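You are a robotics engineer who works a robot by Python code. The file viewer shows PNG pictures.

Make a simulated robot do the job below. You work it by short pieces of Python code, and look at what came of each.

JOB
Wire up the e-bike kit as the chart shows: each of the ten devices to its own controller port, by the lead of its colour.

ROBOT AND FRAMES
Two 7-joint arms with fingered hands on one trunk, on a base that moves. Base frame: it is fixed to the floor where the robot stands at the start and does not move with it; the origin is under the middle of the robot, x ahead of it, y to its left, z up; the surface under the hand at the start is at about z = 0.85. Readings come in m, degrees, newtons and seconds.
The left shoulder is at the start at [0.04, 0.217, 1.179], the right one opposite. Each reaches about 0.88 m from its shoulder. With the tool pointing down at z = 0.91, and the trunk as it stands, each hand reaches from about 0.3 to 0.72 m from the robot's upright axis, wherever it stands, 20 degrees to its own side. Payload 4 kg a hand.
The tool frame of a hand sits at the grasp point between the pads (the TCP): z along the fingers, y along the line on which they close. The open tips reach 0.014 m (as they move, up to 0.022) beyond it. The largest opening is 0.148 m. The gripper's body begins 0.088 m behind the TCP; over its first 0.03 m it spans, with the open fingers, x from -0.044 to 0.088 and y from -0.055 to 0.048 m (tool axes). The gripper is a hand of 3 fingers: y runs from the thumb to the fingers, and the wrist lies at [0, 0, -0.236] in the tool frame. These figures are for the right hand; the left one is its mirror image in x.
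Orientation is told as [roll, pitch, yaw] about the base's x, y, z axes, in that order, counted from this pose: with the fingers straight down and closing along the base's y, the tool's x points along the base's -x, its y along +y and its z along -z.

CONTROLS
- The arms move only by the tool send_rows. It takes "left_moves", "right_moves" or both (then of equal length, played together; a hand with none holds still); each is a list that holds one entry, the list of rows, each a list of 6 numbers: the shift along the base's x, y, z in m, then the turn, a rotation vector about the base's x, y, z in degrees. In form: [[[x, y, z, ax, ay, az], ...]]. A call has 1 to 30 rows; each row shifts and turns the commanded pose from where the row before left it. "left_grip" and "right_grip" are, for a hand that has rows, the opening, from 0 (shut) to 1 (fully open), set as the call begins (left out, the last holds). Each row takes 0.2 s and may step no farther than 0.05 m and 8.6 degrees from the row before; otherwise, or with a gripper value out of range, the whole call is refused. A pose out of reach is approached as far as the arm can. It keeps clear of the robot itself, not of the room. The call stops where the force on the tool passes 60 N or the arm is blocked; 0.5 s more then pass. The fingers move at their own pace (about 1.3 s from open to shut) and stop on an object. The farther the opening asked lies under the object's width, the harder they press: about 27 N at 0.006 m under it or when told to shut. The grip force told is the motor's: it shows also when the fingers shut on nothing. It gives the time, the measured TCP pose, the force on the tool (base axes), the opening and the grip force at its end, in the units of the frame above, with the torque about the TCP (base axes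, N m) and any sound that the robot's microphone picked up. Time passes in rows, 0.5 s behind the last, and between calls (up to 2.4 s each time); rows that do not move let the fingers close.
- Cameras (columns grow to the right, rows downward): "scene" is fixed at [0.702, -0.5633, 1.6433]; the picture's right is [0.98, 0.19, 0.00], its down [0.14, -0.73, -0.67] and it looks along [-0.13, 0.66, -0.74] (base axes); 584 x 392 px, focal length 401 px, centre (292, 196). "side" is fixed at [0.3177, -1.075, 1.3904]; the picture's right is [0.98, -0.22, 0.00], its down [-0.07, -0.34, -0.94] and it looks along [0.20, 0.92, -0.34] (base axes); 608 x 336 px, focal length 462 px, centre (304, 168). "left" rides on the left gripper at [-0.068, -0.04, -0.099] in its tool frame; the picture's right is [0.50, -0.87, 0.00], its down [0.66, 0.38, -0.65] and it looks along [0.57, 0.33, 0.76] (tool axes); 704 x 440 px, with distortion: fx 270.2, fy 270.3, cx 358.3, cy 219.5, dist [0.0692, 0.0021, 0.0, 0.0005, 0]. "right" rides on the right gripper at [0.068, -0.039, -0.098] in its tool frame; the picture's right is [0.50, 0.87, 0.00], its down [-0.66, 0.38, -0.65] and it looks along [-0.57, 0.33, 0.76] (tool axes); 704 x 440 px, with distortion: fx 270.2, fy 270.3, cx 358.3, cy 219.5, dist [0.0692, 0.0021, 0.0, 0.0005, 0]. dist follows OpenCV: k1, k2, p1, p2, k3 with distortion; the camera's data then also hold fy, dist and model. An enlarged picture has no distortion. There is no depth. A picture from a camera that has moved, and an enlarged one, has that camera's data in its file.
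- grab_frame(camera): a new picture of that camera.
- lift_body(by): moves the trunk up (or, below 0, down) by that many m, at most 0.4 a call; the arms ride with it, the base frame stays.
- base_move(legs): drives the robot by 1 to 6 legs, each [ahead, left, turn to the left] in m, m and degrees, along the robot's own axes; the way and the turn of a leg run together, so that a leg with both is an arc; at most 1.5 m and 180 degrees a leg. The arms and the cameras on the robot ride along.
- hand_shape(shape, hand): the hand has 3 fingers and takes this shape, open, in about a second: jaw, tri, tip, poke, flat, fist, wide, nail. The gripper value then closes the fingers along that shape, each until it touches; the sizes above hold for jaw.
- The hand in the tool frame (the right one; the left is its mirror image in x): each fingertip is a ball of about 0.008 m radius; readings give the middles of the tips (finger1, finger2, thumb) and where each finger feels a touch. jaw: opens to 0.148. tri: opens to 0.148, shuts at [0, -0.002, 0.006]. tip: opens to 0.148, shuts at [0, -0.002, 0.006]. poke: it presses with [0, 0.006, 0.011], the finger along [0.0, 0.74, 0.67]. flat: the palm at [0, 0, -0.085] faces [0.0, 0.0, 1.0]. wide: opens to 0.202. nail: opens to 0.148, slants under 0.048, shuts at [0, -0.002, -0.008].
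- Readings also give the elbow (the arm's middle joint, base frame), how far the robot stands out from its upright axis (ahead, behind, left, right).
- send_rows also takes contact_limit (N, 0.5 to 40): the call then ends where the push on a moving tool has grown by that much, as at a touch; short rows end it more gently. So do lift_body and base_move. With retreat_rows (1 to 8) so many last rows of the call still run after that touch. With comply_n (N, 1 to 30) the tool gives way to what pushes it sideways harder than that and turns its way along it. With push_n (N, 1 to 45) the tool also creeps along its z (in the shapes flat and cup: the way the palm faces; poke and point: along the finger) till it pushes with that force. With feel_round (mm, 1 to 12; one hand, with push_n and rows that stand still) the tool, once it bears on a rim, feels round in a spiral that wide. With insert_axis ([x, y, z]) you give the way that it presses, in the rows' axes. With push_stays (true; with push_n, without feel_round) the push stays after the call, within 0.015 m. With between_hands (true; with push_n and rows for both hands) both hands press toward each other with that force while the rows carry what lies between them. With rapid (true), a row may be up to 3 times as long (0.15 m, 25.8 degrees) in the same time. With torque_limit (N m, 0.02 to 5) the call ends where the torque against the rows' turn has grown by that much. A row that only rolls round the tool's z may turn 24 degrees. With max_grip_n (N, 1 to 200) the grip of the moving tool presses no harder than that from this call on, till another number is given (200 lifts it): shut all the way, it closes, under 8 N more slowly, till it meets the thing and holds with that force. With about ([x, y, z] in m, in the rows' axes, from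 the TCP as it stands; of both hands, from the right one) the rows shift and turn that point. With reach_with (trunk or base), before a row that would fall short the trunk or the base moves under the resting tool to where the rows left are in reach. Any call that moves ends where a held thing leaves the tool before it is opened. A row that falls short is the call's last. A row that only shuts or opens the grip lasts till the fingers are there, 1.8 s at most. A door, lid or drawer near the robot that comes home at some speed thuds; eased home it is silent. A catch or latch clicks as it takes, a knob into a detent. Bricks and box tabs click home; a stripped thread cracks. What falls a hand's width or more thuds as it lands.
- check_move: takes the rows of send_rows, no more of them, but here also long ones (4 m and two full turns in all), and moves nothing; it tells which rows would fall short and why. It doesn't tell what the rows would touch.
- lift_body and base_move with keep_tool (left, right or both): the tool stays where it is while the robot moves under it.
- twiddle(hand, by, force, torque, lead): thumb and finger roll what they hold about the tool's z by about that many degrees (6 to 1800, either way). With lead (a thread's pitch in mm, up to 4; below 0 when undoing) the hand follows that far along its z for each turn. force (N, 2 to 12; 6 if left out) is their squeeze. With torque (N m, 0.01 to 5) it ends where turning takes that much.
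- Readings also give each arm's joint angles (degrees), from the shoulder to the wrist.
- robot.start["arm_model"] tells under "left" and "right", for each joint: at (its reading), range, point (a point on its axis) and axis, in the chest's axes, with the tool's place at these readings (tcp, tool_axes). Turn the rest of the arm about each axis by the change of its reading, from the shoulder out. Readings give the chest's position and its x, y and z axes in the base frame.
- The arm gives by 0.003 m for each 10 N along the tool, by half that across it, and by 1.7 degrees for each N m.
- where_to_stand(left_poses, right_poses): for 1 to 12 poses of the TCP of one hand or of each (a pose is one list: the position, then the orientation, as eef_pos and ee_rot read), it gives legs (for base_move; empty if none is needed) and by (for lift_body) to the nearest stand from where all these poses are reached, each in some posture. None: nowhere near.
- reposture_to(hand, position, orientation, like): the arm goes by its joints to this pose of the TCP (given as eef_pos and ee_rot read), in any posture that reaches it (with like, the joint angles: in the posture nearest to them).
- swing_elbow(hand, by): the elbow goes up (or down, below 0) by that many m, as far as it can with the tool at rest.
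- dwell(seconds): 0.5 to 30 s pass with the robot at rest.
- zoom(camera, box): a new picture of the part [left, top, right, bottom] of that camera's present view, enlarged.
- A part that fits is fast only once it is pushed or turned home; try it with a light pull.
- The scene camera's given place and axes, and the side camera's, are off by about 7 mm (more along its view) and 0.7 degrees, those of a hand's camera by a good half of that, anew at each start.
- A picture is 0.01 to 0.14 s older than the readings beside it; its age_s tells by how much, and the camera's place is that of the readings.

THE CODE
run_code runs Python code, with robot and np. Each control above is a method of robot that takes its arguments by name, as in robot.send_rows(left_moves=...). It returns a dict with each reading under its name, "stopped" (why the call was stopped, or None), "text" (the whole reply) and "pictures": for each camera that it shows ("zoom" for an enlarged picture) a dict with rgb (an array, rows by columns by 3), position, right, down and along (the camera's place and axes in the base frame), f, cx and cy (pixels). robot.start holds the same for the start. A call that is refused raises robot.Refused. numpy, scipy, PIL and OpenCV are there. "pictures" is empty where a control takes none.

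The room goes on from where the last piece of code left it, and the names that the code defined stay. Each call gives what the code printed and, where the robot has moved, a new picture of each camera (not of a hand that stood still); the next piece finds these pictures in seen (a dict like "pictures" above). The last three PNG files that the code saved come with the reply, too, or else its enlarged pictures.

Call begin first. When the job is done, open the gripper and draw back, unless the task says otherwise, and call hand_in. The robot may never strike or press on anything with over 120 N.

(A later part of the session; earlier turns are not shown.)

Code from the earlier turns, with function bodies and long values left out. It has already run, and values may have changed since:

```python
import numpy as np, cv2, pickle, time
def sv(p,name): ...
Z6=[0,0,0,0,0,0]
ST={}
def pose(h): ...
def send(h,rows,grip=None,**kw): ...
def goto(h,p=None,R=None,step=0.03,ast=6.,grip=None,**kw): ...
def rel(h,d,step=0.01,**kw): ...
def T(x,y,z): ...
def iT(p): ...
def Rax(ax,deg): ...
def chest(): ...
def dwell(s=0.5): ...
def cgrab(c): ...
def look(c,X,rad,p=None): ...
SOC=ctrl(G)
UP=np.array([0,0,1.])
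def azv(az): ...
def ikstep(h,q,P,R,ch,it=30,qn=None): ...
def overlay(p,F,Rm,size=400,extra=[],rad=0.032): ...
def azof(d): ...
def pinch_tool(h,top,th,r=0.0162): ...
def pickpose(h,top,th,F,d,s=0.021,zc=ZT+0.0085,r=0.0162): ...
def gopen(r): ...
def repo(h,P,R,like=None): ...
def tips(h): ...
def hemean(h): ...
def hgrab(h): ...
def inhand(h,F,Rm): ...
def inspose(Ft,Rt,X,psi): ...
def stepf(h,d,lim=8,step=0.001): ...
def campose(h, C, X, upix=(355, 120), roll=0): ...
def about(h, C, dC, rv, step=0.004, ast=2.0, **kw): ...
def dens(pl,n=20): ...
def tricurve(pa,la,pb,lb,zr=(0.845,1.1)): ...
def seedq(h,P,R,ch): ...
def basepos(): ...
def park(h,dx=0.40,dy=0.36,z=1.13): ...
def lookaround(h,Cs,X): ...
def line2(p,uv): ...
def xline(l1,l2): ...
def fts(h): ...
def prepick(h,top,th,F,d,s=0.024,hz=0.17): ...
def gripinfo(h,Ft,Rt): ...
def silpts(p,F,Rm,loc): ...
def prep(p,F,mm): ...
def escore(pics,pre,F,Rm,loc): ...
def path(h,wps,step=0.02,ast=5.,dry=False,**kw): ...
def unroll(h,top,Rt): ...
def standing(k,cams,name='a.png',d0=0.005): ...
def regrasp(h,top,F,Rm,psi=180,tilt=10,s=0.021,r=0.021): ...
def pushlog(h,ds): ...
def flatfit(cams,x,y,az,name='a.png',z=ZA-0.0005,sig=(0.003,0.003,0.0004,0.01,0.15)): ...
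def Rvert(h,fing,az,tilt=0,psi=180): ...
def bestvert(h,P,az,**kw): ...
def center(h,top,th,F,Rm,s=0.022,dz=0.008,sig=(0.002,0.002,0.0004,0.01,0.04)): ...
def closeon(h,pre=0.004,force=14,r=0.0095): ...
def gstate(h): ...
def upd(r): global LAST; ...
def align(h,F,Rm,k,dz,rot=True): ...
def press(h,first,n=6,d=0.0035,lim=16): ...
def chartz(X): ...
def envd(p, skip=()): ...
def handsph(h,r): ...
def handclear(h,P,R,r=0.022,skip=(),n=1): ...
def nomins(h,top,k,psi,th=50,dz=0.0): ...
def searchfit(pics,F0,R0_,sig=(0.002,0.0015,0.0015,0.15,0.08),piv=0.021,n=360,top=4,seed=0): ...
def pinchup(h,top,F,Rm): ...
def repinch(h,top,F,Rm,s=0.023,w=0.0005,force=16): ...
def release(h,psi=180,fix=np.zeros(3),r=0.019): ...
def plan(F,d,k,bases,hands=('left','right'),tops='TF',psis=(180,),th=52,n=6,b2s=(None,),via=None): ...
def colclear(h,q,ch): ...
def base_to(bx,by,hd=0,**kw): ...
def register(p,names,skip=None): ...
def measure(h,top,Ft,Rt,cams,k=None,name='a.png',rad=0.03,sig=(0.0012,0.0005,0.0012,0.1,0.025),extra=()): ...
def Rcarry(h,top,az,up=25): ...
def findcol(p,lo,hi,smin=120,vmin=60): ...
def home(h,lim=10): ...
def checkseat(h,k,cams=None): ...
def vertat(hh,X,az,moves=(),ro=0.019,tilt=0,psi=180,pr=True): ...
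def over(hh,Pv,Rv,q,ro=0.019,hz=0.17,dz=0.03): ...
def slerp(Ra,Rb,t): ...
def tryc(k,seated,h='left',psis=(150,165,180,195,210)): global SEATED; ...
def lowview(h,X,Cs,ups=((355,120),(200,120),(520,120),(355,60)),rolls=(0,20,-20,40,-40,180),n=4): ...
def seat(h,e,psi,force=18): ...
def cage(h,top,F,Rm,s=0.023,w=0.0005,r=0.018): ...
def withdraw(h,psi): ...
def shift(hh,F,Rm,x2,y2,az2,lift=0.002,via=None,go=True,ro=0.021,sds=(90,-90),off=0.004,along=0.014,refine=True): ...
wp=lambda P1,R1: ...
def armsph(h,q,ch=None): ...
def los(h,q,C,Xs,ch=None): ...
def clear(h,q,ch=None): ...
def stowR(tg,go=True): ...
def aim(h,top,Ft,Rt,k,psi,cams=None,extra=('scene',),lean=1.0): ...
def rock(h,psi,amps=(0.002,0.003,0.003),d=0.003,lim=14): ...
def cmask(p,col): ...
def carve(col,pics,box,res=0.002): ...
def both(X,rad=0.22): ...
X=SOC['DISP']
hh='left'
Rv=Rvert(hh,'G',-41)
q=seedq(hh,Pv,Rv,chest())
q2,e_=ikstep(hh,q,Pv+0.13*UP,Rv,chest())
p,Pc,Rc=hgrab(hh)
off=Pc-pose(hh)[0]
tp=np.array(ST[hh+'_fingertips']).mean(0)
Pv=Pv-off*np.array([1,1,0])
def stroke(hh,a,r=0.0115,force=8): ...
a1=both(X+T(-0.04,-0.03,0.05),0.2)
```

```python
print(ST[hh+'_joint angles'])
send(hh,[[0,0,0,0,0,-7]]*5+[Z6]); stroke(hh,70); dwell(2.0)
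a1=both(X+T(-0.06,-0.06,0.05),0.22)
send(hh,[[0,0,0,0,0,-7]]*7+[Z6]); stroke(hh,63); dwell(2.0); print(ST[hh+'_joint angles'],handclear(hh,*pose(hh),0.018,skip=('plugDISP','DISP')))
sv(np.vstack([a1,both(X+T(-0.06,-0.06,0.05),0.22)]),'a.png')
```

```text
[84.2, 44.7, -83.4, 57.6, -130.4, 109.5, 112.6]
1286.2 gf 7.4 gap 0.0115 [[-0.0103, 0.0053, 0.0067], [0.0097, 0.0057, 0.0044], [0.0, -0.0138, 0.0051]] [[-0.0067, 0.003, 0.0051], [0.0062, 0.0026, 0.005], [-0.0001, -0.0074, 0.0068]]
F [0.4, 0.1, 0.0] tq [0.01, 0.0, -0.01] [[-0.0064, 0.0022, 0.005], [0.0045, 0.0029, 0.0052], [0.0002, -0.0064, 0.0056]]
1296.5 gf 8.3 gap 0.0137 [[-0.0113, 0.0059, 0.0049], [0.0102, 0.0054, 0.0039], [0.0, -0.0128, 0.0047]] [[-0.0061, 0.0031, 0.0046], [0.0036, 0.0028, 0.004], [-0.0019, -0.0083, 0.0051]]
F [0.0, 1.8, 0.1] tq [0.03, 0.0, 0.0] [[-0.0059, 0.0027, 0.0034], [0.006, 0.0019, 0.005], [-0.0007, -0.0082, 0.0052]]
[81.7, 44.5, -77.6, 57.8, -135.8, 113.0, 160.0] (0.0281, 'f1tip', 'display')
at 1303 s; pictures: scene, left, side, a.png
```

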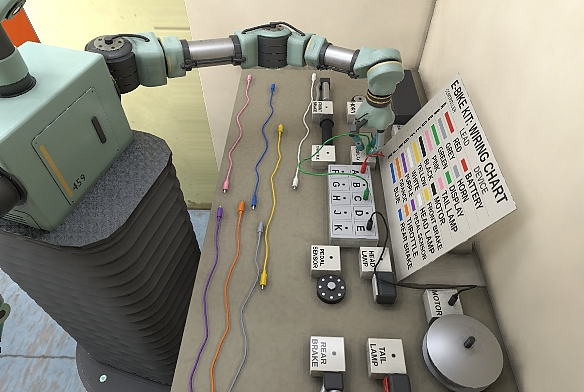

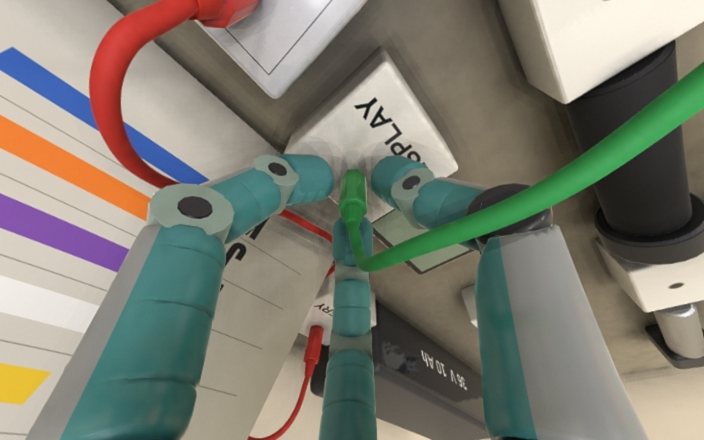

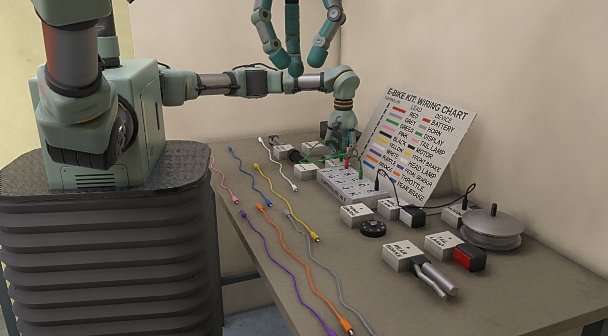

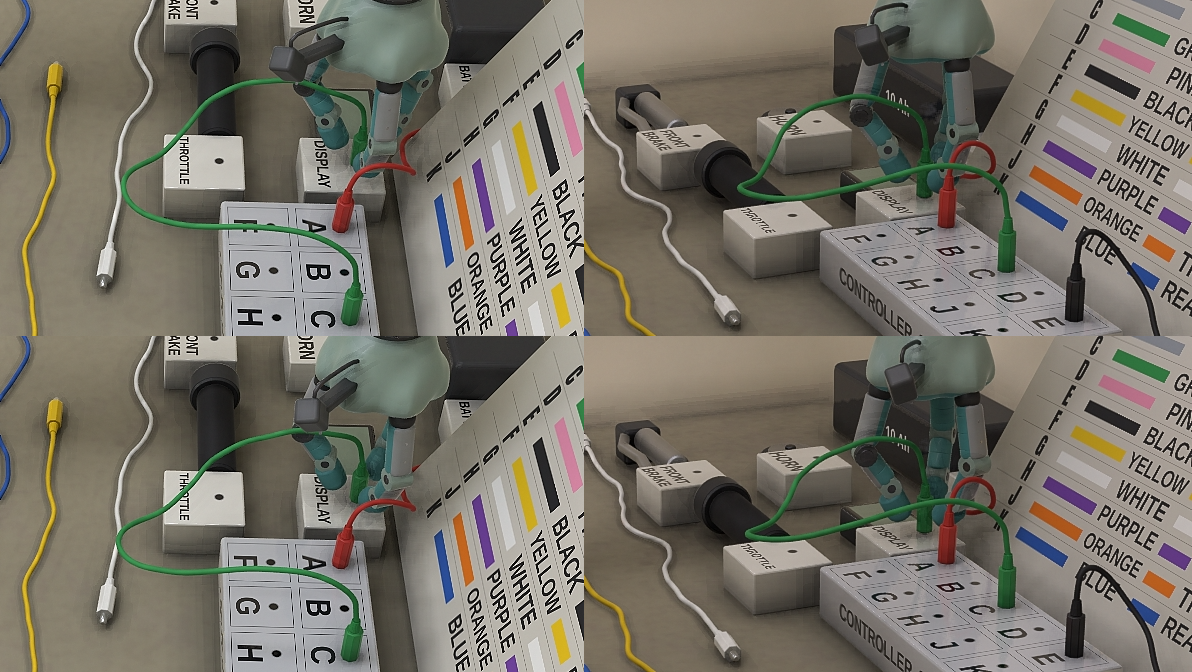

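```python
send(hh,[[0,0,0,0,0,-7]]*6+[Z6],grip=gopen(0.024))
r=rel(hh,[0,0,0.12],step=0.006,contact_limit=2.5); dwell(2.0)
checkseat(hh,'DISP',['scene','side'])
Rv=Rvert(hh,'G',180); Pv=T(0.603,0.085,0.93); q=seedq(hh,Pv,Rv,chest()); print(q)
over(hh,Pv,Rv,q,ro=0.028,hz=0.13,dz=0.06)
pl=cgrab(hh); pa=look('scene',T(0.64,0.08,0.92),0.14); pb=look('side',T(0.64,0.08,0.92),0.14)
G=carve('green',[pl,pa,pb],[(0.57,0.70),(0.0,0.2),(0.87,0.98)],res=0.0012)
for y in np.arange(0.0,0.2,0.015):
    grp=G[np.abs(G[:,1]-y)<0.002]
    if len(grp): print(round(y,3),grp.mean(0).round(3),grp.std(0).round(3),len(grp))
print(iT(tips(hh)))
```

```text
DISP face-hole mm [0.  0.3 2.8] d [ 0.036  0.05  -0.998] 175 [94, 107]
[  84.49     57.542   -85.107   111.8727 -128.8437  111.3359  -27.2829]
sim [  96.   57.  -89.  111. -124.  116.  -30.] 0.0 33 (0.219, 'wall')
0.015 [0.622 0.015 0.954] [0.004 0.001 0.001] 64
0.03 [0.603 0.029 0.949] [0.001 0.    0.001] 7
0.075 [0.605 0.075 0.938] [0.002 0.001 0.002] 66
0.09 [0.626 0.09  0.939] [0.003 0.001 0.003] 62
0.105 [0.641 0.105 0.943] [0.003 0.001 0.006] 161
0.12 [0.653 0.12  0.948] [0.003 0.001 0.007] 149
0.135 [0.663 0.133 0.949] [0.004 0.    0.006] 18
[[0.6156 0.1093 0.984 ]
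 [0.5742 0.0852 0.9839]
 [0.6157 0.0611 0.9843]]
at 1318 s; pictures: scene, left, side, a.png
```

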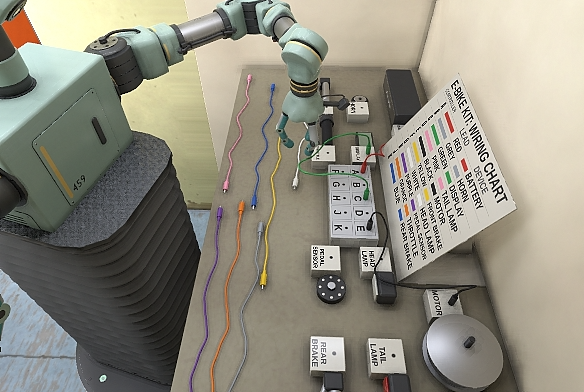

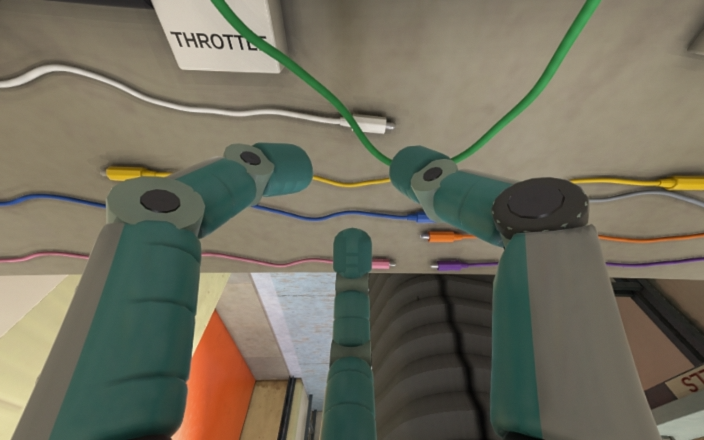

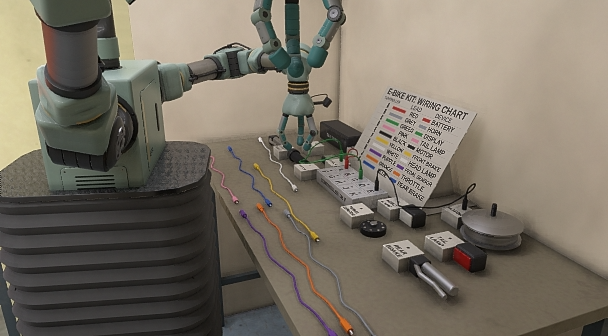

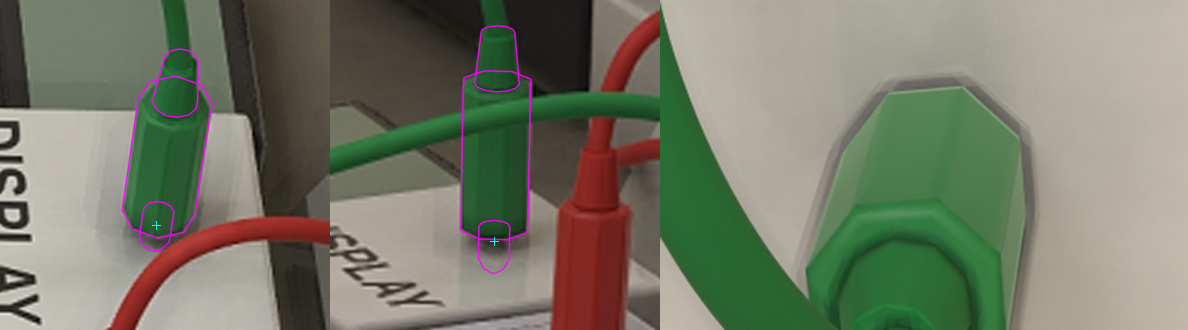

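```python
def vpress(hh,k,gaz,fing='G',gap=0.003,lim=13):
    X=SOC[k]; Rv=Rvert(hh,fing,gaz); Pv=X+(0.027+gap)*UP; q=seedq(hh,Pv,Rv,chest())
    print(q.round(0),handclear(hh,Pv,Rv,0.02,skip=('plug'+k,k)))
    P0=pose(hh)[0]
    if P0[2]<1.03: goto(hh,np.r_[P0[:2],1.04])
    send(hh,[Z6],grip=gopen(0.021))
    q2,e_=ikstep(hh,q,Pv+0.13*UP,Rv,chest()); repo(hh,Pv+0.13*UP,Rv,q2)
    assert path(hh,[(Pv+0.03*UP,Rv)],step=0.008,contact_limit=2.5); dwell()
    p,Pc,Rc=hgrab(hh); off=Pc-pose(hh)[0]
    assert path(hh,[(Pv-off*np.array([1,1,0]),Rv)],step=0.004,contact_limit=2.5)
    rr=send(hh,[Z6]*5,grip=gopen(0.0105),max_grip_n=18); gstate(hh)
    for i in range(6):
        rr=send(hh,[[0,0,-0.001,0,0,0]]*2+[Z6]); f=iT(rr[hh+'_force']); print(pose(hh)[0][2],f.round(1))
        if f[2]>lim: break
    send(hh,[[0,0,0.001,0,0,0]]*2); send(hh,[Z6]*3,grip=gopen(0.022))
    r=rel(hh,[0,0,0.10],step=0.006,contact_limit=2.5); dwell(1.0)
vpress(hh,'DISP',-10)
checkseat(hh,'DISP',['scene','side'])
```

```text
[  84.   44.  -83.   56. -131.  110.  101.] (0.0267, 'f1k1', 'chart')
sim [  89.   44.  -88.   56. -127.  111.  101.] 0.0001 36 (0.127, 'chart')
sim [  86.   44.  -87.   57. -127.  107.  103.] 0.0 36 (0.117, 'chart')
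1333.8 gf 17.8 gap 0.0113 [[-0.0096, 0.0046, 0.0051], [0.0098, 0.0052, 0.005], [0.0007, -0.0121, 0.0044]] [[-0.005, 0.0028, 0.005], [0.0055, 0.0022, 0.0049], [0.0002, -0.0069, 0.0047]]
0.914 [1.3 0.1 0.6]
0.9136 [ 1.8 -0.2  1.5]
0.9133 [ 1.2 -0.4  5. ]
0.9128 [-0.6 -0.8  8.4]
0.911 [ 1.5 -0.9  9.3]
0.9079 [ 0.8 -0.4 10.7]
DISP face-hole mm [0.1 0.5 0.1] d [ 0.032  0.008 -0.999] 178 [95, 105]
at 1347 s; pictures: scene, left, side, a.png
```

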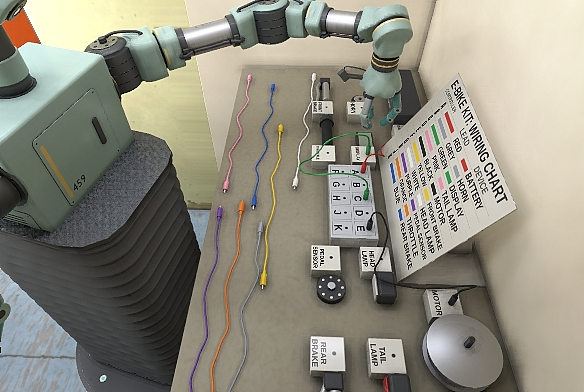

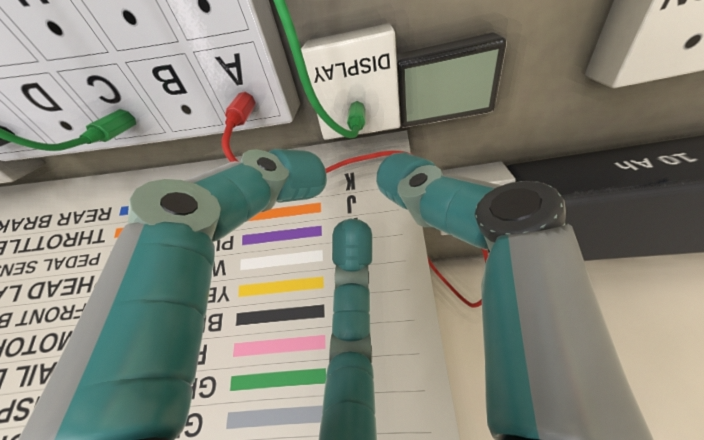

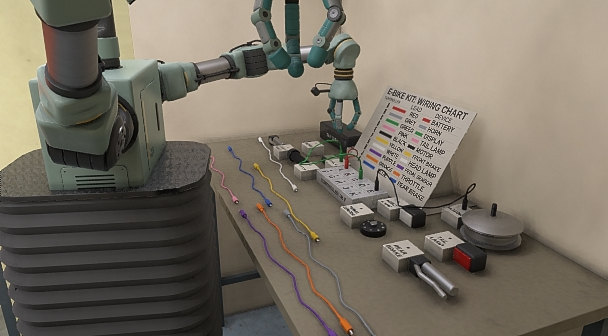

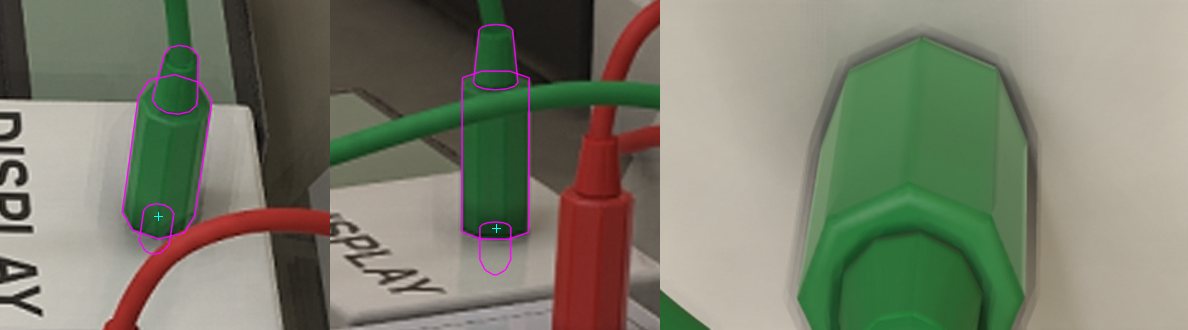

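```python
Rv=Rvert(hh,'G',185); Pv=T(0.599,0.052,0.932); q=seedq(hh,Pv,Rv,chest())
over(hh,Pv,Rv,q,ro=0.03,hz=0.13,dz=0.05)
assert path(hh,[(Pv,Rv)],step=0.008,contact_limit=2.5)
r=send(hh,[[float(v) for v in T(-0.002,0,0)]+[0,0,0]]*2+[Z6]*3,grip=gopen(0.0088),max_grip_n=6); gstate(hh)
w_=[(T(0.612,0.058,1.008),Rv),(T(0.675,0.065,1.08),Rax(azv(90),-8)@Rv),(T(0.772,0.07,1.11),Rax(azv(90),-22)@Rv),(T(0.85,0.07,1.092),Rax(azv(90),-35)@Rv),(T(0.892,0.07,1.062),Rax(azv(90),-40)@Rv)]
assert path(hh,w_[:3],step=0.008,ast=3,contact_limit=2.5); a1=both(T(0.78,0.07,1.0))
assert path(hh,w_[3:],step=0.008,ast=3,contact_limit=2.5); dwell(2.0)
sv(np.vstack([a1,both(T(0.78,0.07,1.0))]),'a.png')
```

```text
sim [  94.   53.  -88.  112. -124.  115.  -20.] 0.0 32 (0.229, 'cableA')
sim [  88.   53.  -89.  112. -127.  109.  -16.] 0.0 31 (0.188, 'cableA')
1358.4 gf 0.1 gap 0.0 [[-0.0072, 0.0052, 0.0072], [0.0101, 0.0054, 0.0061], [0.0001, -0.0059, 0.0074]] None
sim [ 109.   46.  -92.   84. -130.  108.  -37.] 0.0 32 (0.24, 'wall')
sim [  95.   41.  -87.   72. -141.   83.  -30.] 0.0 23 (0.194, 'chart')
at 1380 s; pictures: scene, left, side, a.png
```

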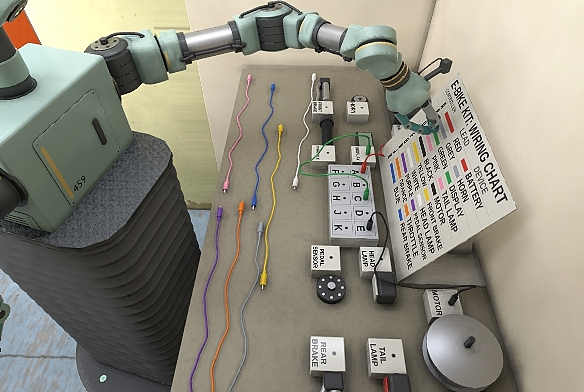

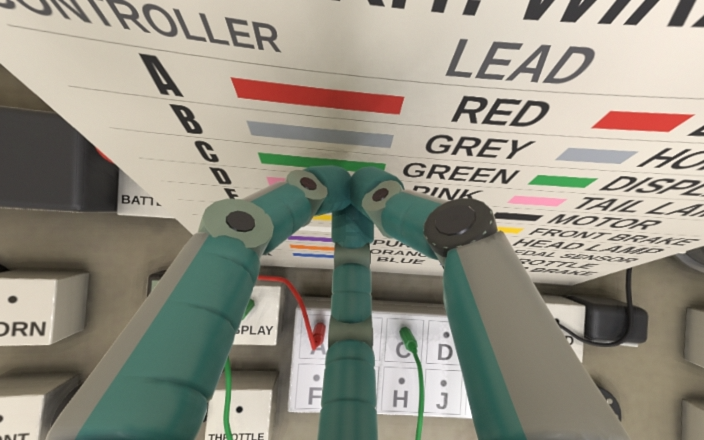

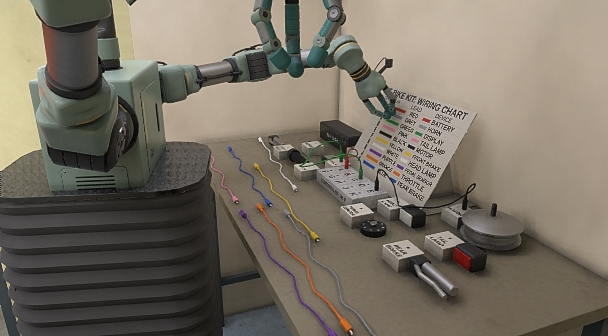

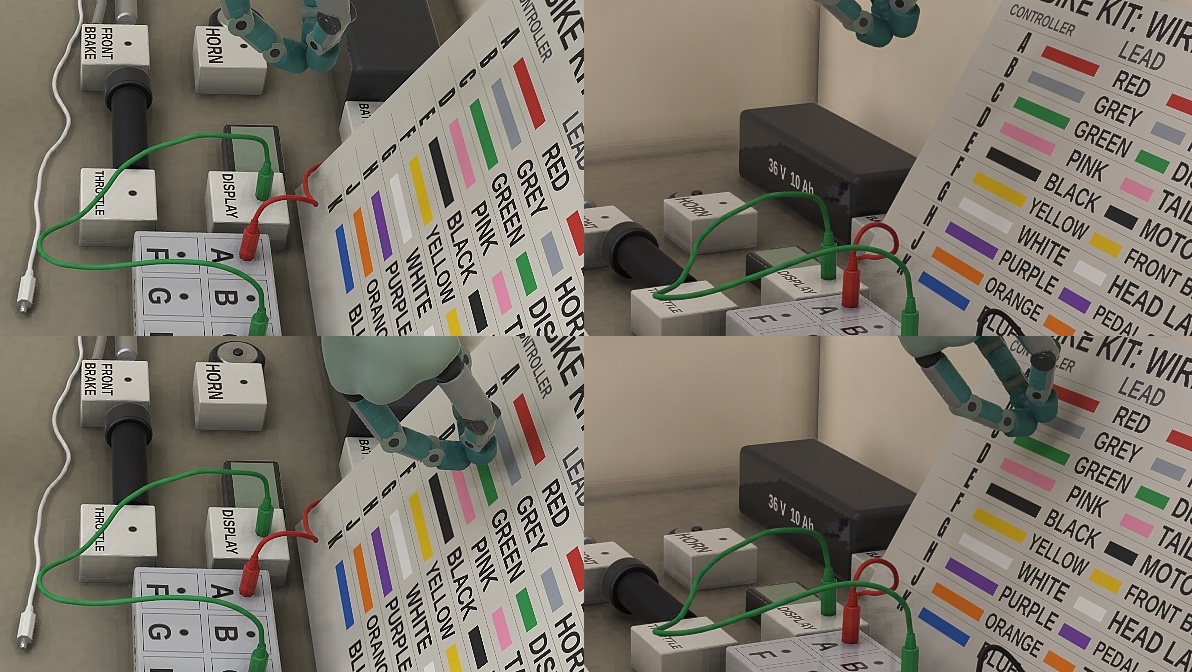

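```python
assert path(hh,[(T(0.78,0.07,1.11),Rax(azv(90),-22)@Rv),(T(0.62,0.06,1.07),Rv)],step=0.025)
Rv=Rvert(hh,'F',5); Pv=T(0.597,0.052,0.925); q=seedq(hh,Pv,Rv,chest()); print(q.round(0))
send(hh,[Z6],grip=gopen(0.028))
assert path(hh,[(Pv+0.07*UP,Rv)],step=0.02,ast=7); dwell()
pl=cgrab(hh); pa=look('scene',T(0.64,0.08,0.92),0.14); pb=look('side',T(0.64,0.08,0.92),0.14)
G=carve('green',[pl,pa,pb],[(0.57,0.66),(0.0,0.13),(0.87,0.98)],res=0.0012)
for y in np.arange(0.01,0.11,0.008):
    grp=G[np.abs(G[:,1]-y)<0.002]
    if len(grp): print(round(y,3),grp.mean(0).round(3),grp.std(0).round(3),len(grp))
print(iT(tips(hh))); sv(np.hstack([pa['rgb'][28:364],pb['rgb']]),'a.png')
```

```text
sim [ 109.   51.  -92.  103. -118.  123.  -30.] 0.0001 26 (0.243, 'back')
[  89.   53.  -92.  113. -125.  106.  -75.]
sim [ 103.   53.  -98.  112. -117.  109.  -77.] 0.0 32 (0.238, 'wall')
0.01 [0.643 0.01  0.953] [0.006 0.001 0.002] 154
0.018 [0.622 0.018 0.945] [0.003 0.001 0.001] 56
0.026 [0.608 0.026 0.941] [0.002 0.001 0.001] 33
0.034 [0.602 0.034 0.938] [0.001 0.001 0.001] 29
0.042 [0.598 0.042 0.937] [0.001 0.001 0.002] 21
0.05 [0.596 0.05  0.935] [0.001 0.001 0.002] 30
0.058 [0.597 0.058 0.932] [0.001 0.001 0.001] 38
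0.066 [0.599 0.066 0.929] [0.001 0.001 0.001] 26
0.074 [0.604 0.074 0.926] [0.002 0.001 0.002] 46
0.082 [0.609 0.082 0.923] [0.002 0.001 0.002] 47
[[0.625  0.0547 0.9882]
 [0.5807 0.0752 0.9878]
 [0.5865 0.0269 0.9882]]
at 1390 s; pictures: scene, left, side, a.png
```

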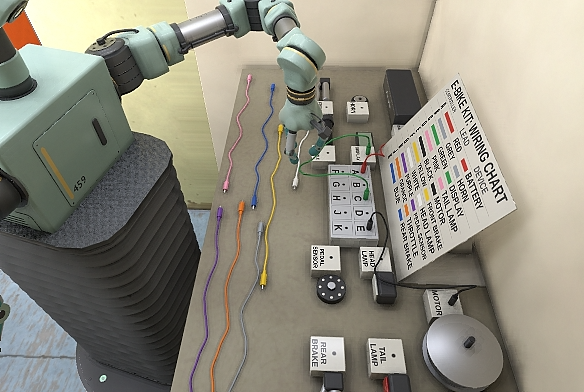

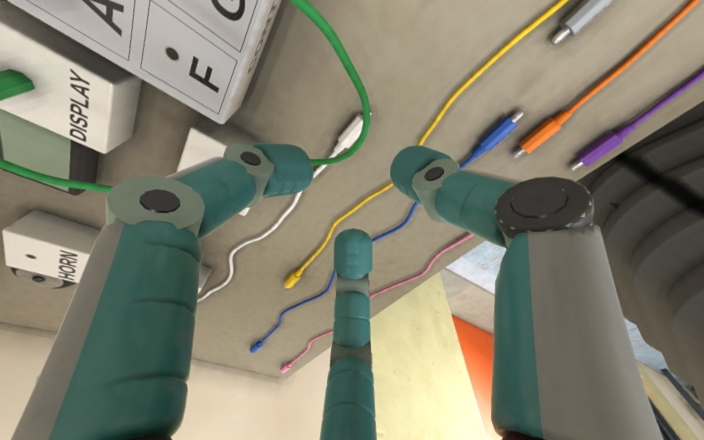

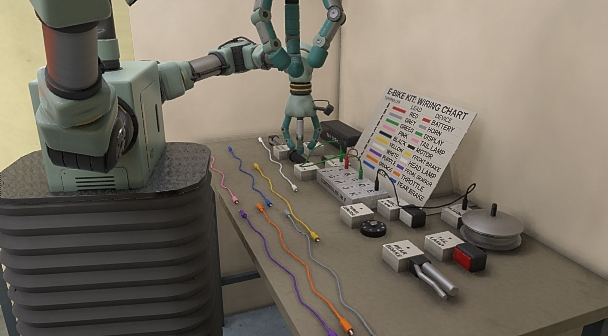

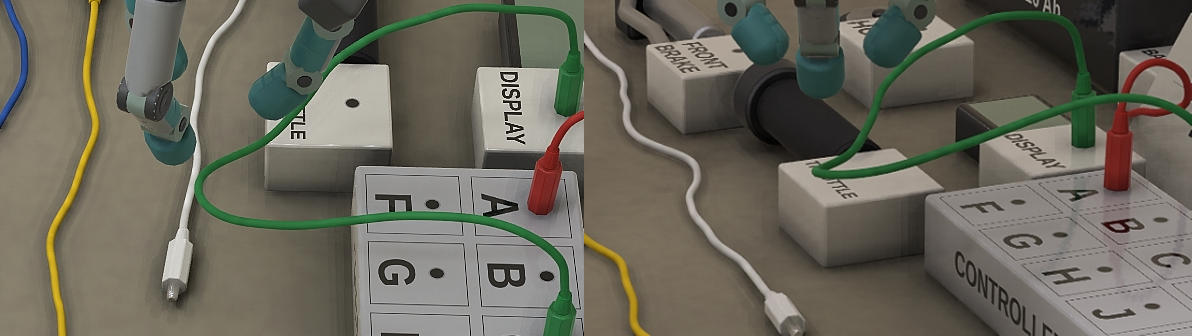

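```python
assert path(hh,[(T(0.598,0.052,0.92),Rv)],step=0.008,contact_limit=2.5)
r=send(hh,[Z6]*5,grip=gopen(0.0088),max_grip_n=6); gstate(hh)
w_=[(T(0.612,0.056,1.006),Rv),(T(0.675,0.062,1.078),Rax(azv(90),-8)@Rv),(T(0.772,0.068,1.108),Rax(azv(90),-22)@Rv),(T(0.85,0.07,1.09),Rax(azv(90),-33)@Rv),(T(0.89,0.07,1.06),Rax(azv(90),-38)@Rv)]
assert path(hh,w_[:2],step=0.008,ast=3,contact_limit=2.5); print(dwell()[hh+'_mean force']); sv(both(T(0.75,0.07,1.0)),'a.png')
```

```text
sim [  92.   53.  -96.  112. -123.  103.  -73.] 0.0 31 (0.18, 'cableA')
1395.8 gf 5.9 gap 0.0001 [[-0.0064, 0.005, 0.0088], [0.0074, 0.0039, 0.0066], [-0.0003, -0.0049, 0.0078]] None
sim [ 112.   49.  -98.   96. -120.  115.  -91.] 0.0 33 (0.242, 'cableA')
[0.25, -0.14, -0.35]
at 1405 s; pictures: scene, left, side, a.png
```

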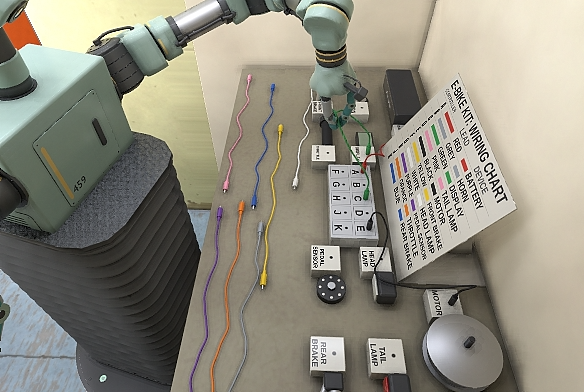

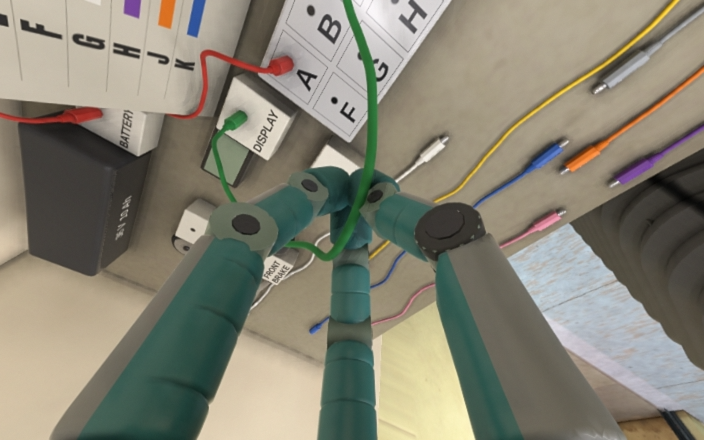

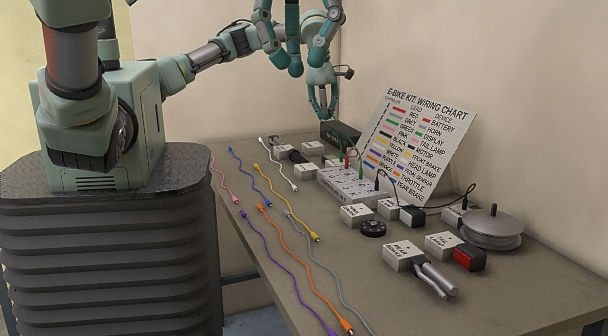

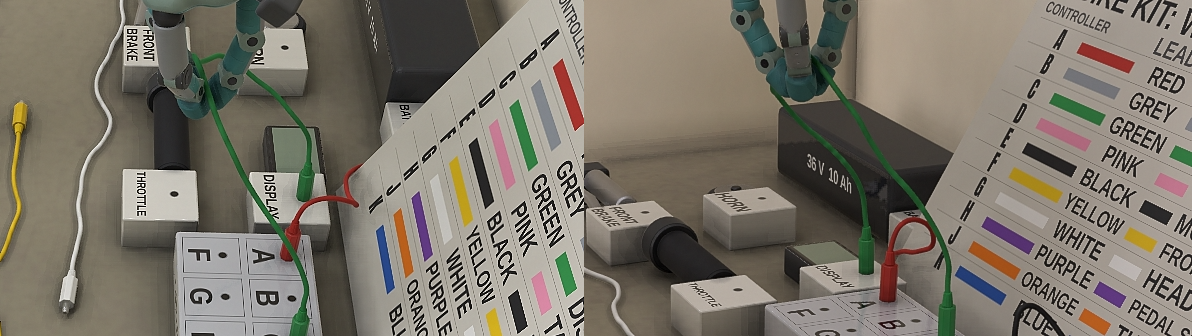

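```python
for P_,R_ in w_[2:]: print(handclear(hh,P_,R_,0.009),handclear(hh,P_,R_,0.035))
assert path(hh,w_[2:],step=0.008,ast=3,contact_limit=2.5); print(dwell(2.0)[hh+'_mean force']); sv(both(T(0.8,0.07,1.01)),'a.png')
```

```text
(0.1484, 'f2k1', 'chart') (0.133, 'f2tip', 'chart')
(0.0733, 'f2tip', 'chart') (0.0615, 'f2tip', 'chart')
(0.0243, 'f2tip', 'chart') (0.0145, 'f2tip', 'chart')
sim [ 100.   41.  -95.   70. -134.   79.  -89.] 0.0 30 (0.191, 'back')
[-0.06, 0.13, -0.14]
at 1418 s; pictures: scene, left, side, a.png
```

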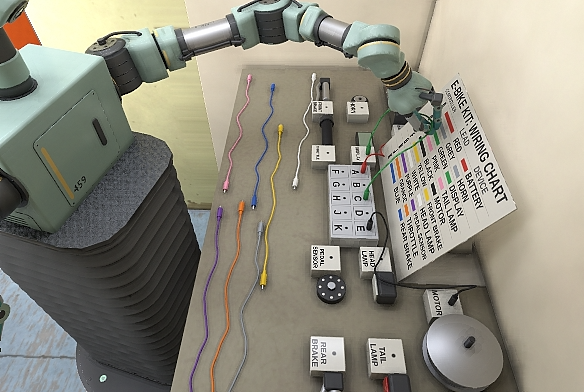

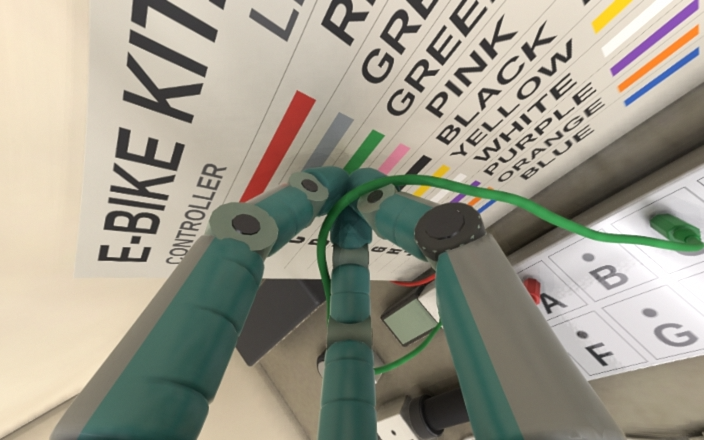

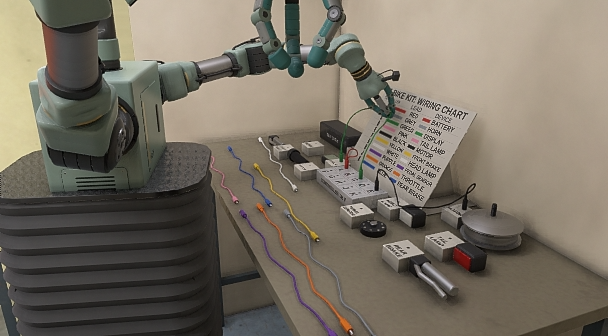

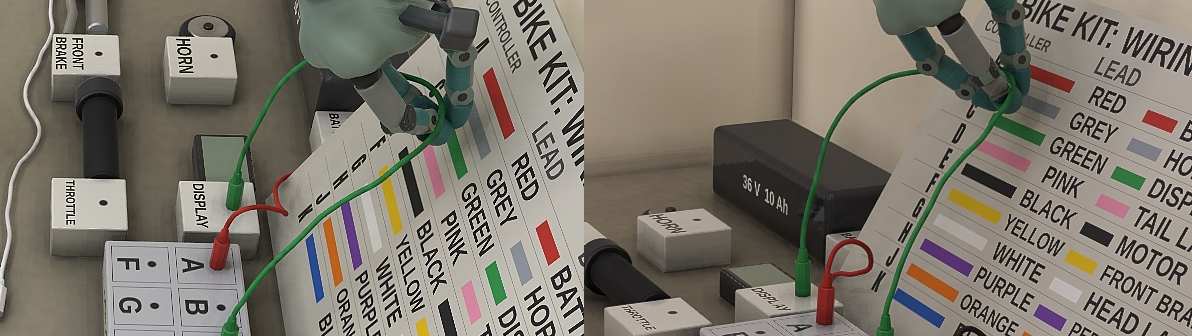

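```python
P,R=pose(hh)
send(hh,[Z6]*4,grip=gopen(0.024))
R2=Rax(azv(90),-22)@Rv; P2=T(0.868,0.07,1.068)
print(handclear(hh,P2,R2,0.024))
path(hh,[(P2,R2)],step=0.006,ast=2.5,contact_limit=2.5); dwell(4.0)
sv(both(T(0.8,0.07,1.01)),'a.png')
```

```text
(0.0366, 'f2tip', 'chart')
sim [ 104.   34.  -97.   53. -122.   94. -109.] 0.0002 36 (0.155, 'back')
at 1425 s; pictures: scene, left, side, a.png
```

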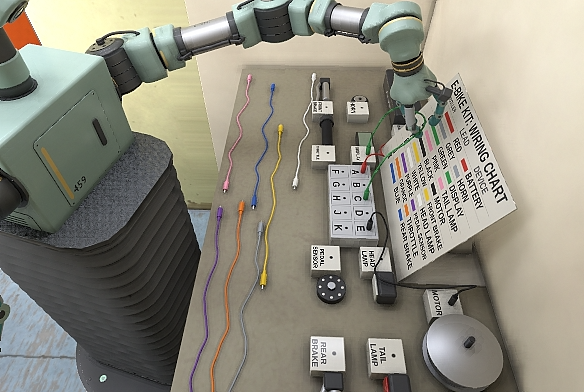

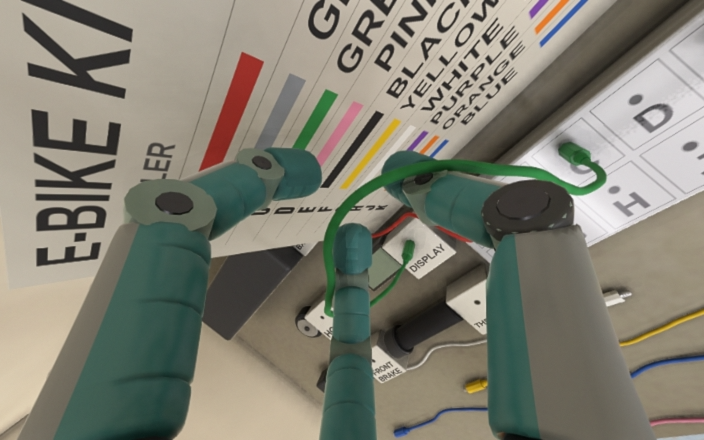

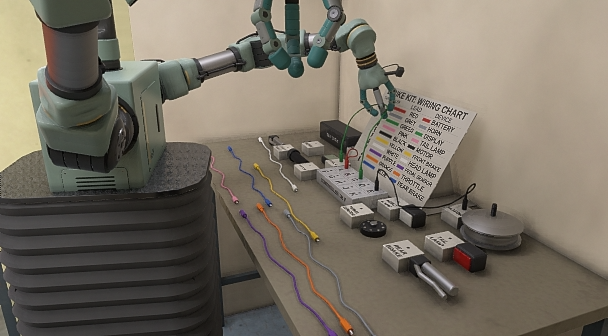

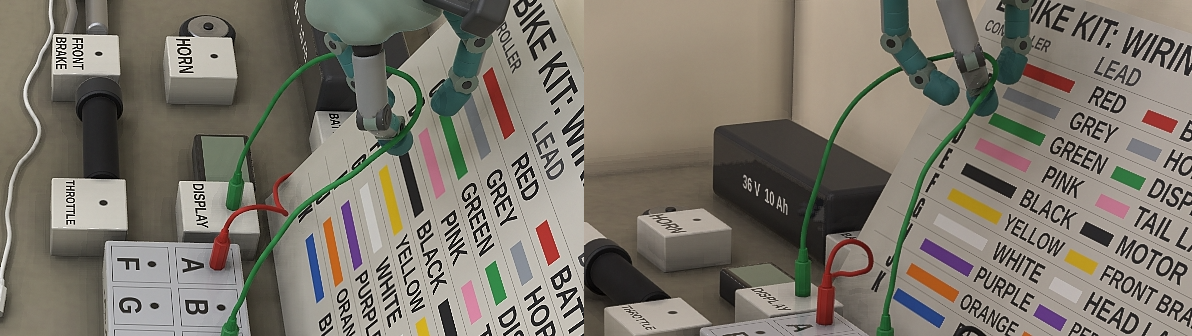

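```python
P,R=pose(hh)
send(hh,[[float(v) for v in T(-0.004,0,0.001)]+[0,0,0]]*5,grip=gopen(0.045)); print(handclear(hh,*pose(hh),0.045)); dwell(5.0)
sv(both(T(0.8,0.07,1.01)),'a.png')
```

```text
(0.0441, 'f2tip', 'chart')
at 1432 s; pictures: scene, left, side, a.png
```

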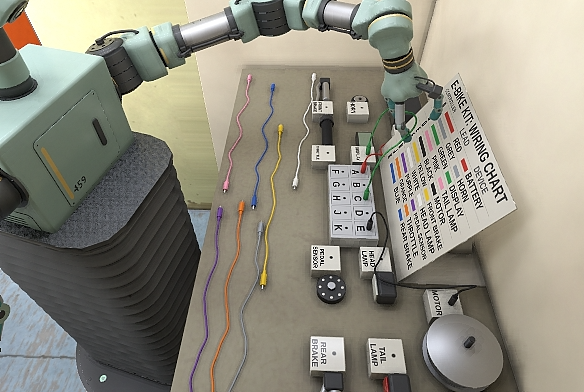

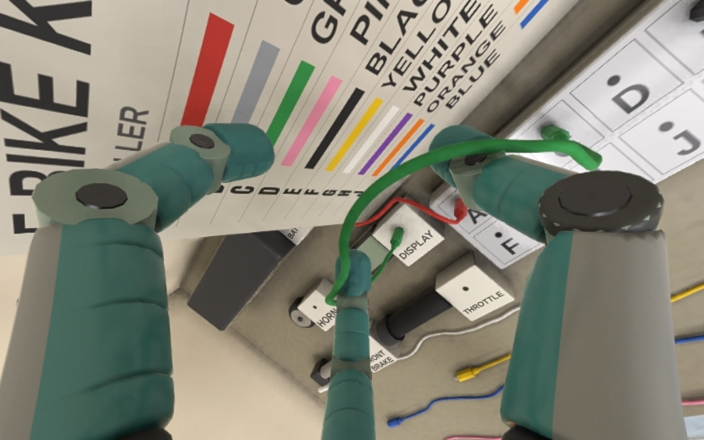

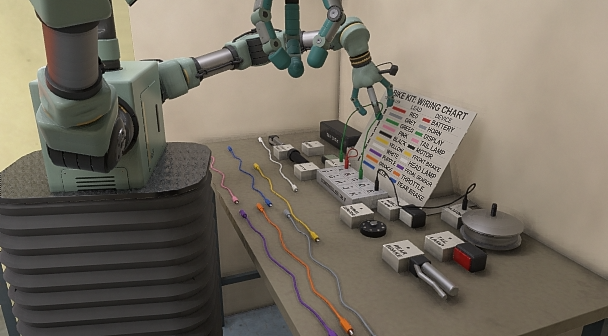

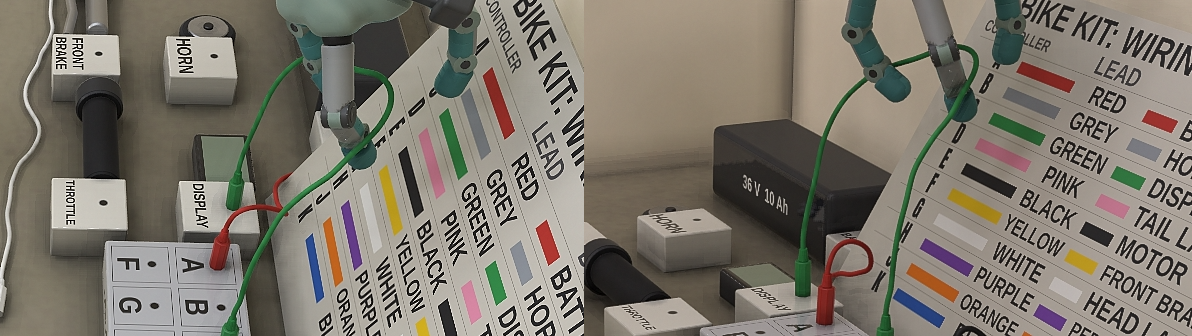

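```python
send(hh,[[float(v) for v in T(0.003,0,-0.001)]+[0,0,0]]*5,grip=gopen(0.0088),max_grip_n=6)
R2=Rax(azv(90),-35)@Rv; P2=T(0.897,0.125,1.04); print(handclear(hh,P2,R2,0.009),handclear(hh,P2,R2,0.02))
path(hh,[(P2,R2)],step=0.006,ast=2.5,contact_limit=2.5); dwell(3.0)
a1=both(T(0.8,0.07,1.0))
send(hh,[Z6]*2+[[float(v) for v in T(-0.005,0,0.0)]+[0,0,0]]*5,grip=gopen(0.022)); dwell(4.0)
sv(np.vstack([a1,both(T(0.8,0.07,1.0))]),'a.png')
```

```text
(0.008, 'f2tip', 'chart') (0.0033, 'f2tip', 'chart')
sim [  98.   44.  -93.   65. -129.   78.  -98.] 0.0 35 (0.174, 'back')
at 1447 s; pictures: scene, left, side, a.png
```

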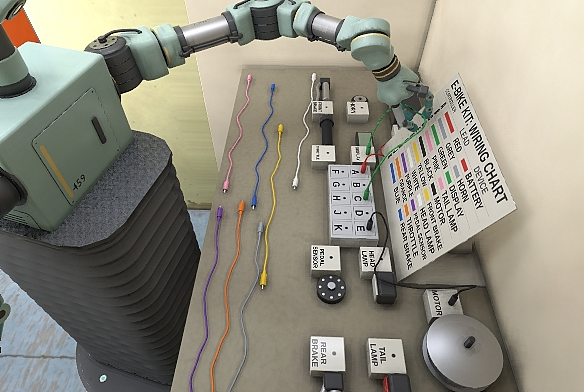

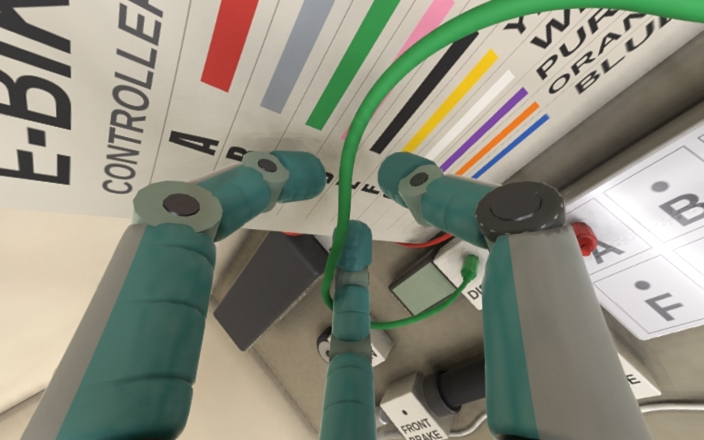

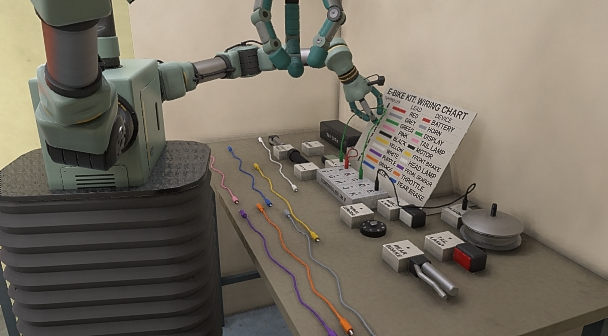

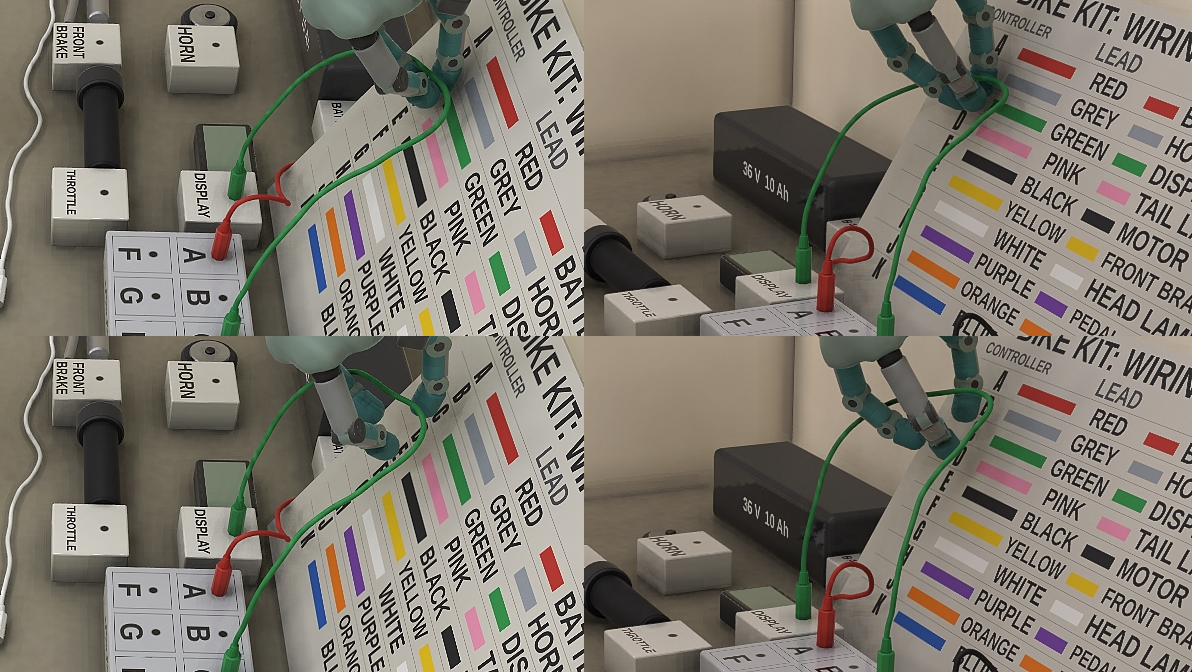

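```python
send(hh,[[float(v) for v in T(-0.004,-0.002,0.004)]+[0,0,0]]*4,grip=gopen(0.042))
ims=[]
for x_,z_,pt in ((0.825,1.085,-15),(0.785,1.10,-5)):
    path(hh,[(T(x_,0.095,z_),Rax(azv(90),pt)@Rv)],step=0.006,ast=2.5,contact_limit=2.5); dwell(4.0); ims.append(both(T(0.79,0.07,1.03)))
sv(np.vstack(ims),'a.png')
```

```text
sim [ 107.   38.  -98.   59. -121.  105. -113.] 0.0002 36 (0.172, 'back')
STOPPED: stopped in row 8 (left hand): the force on the tool changed by as much as was asked; the commanded pose now lies on the row's line, as far along as the tool got
sim [ 111.   37. -103.   56. -118.  117. -121.] 0.0001 42 (0.171, 'back')
at 1462 s; pictures: scene, left, side, a.png
```

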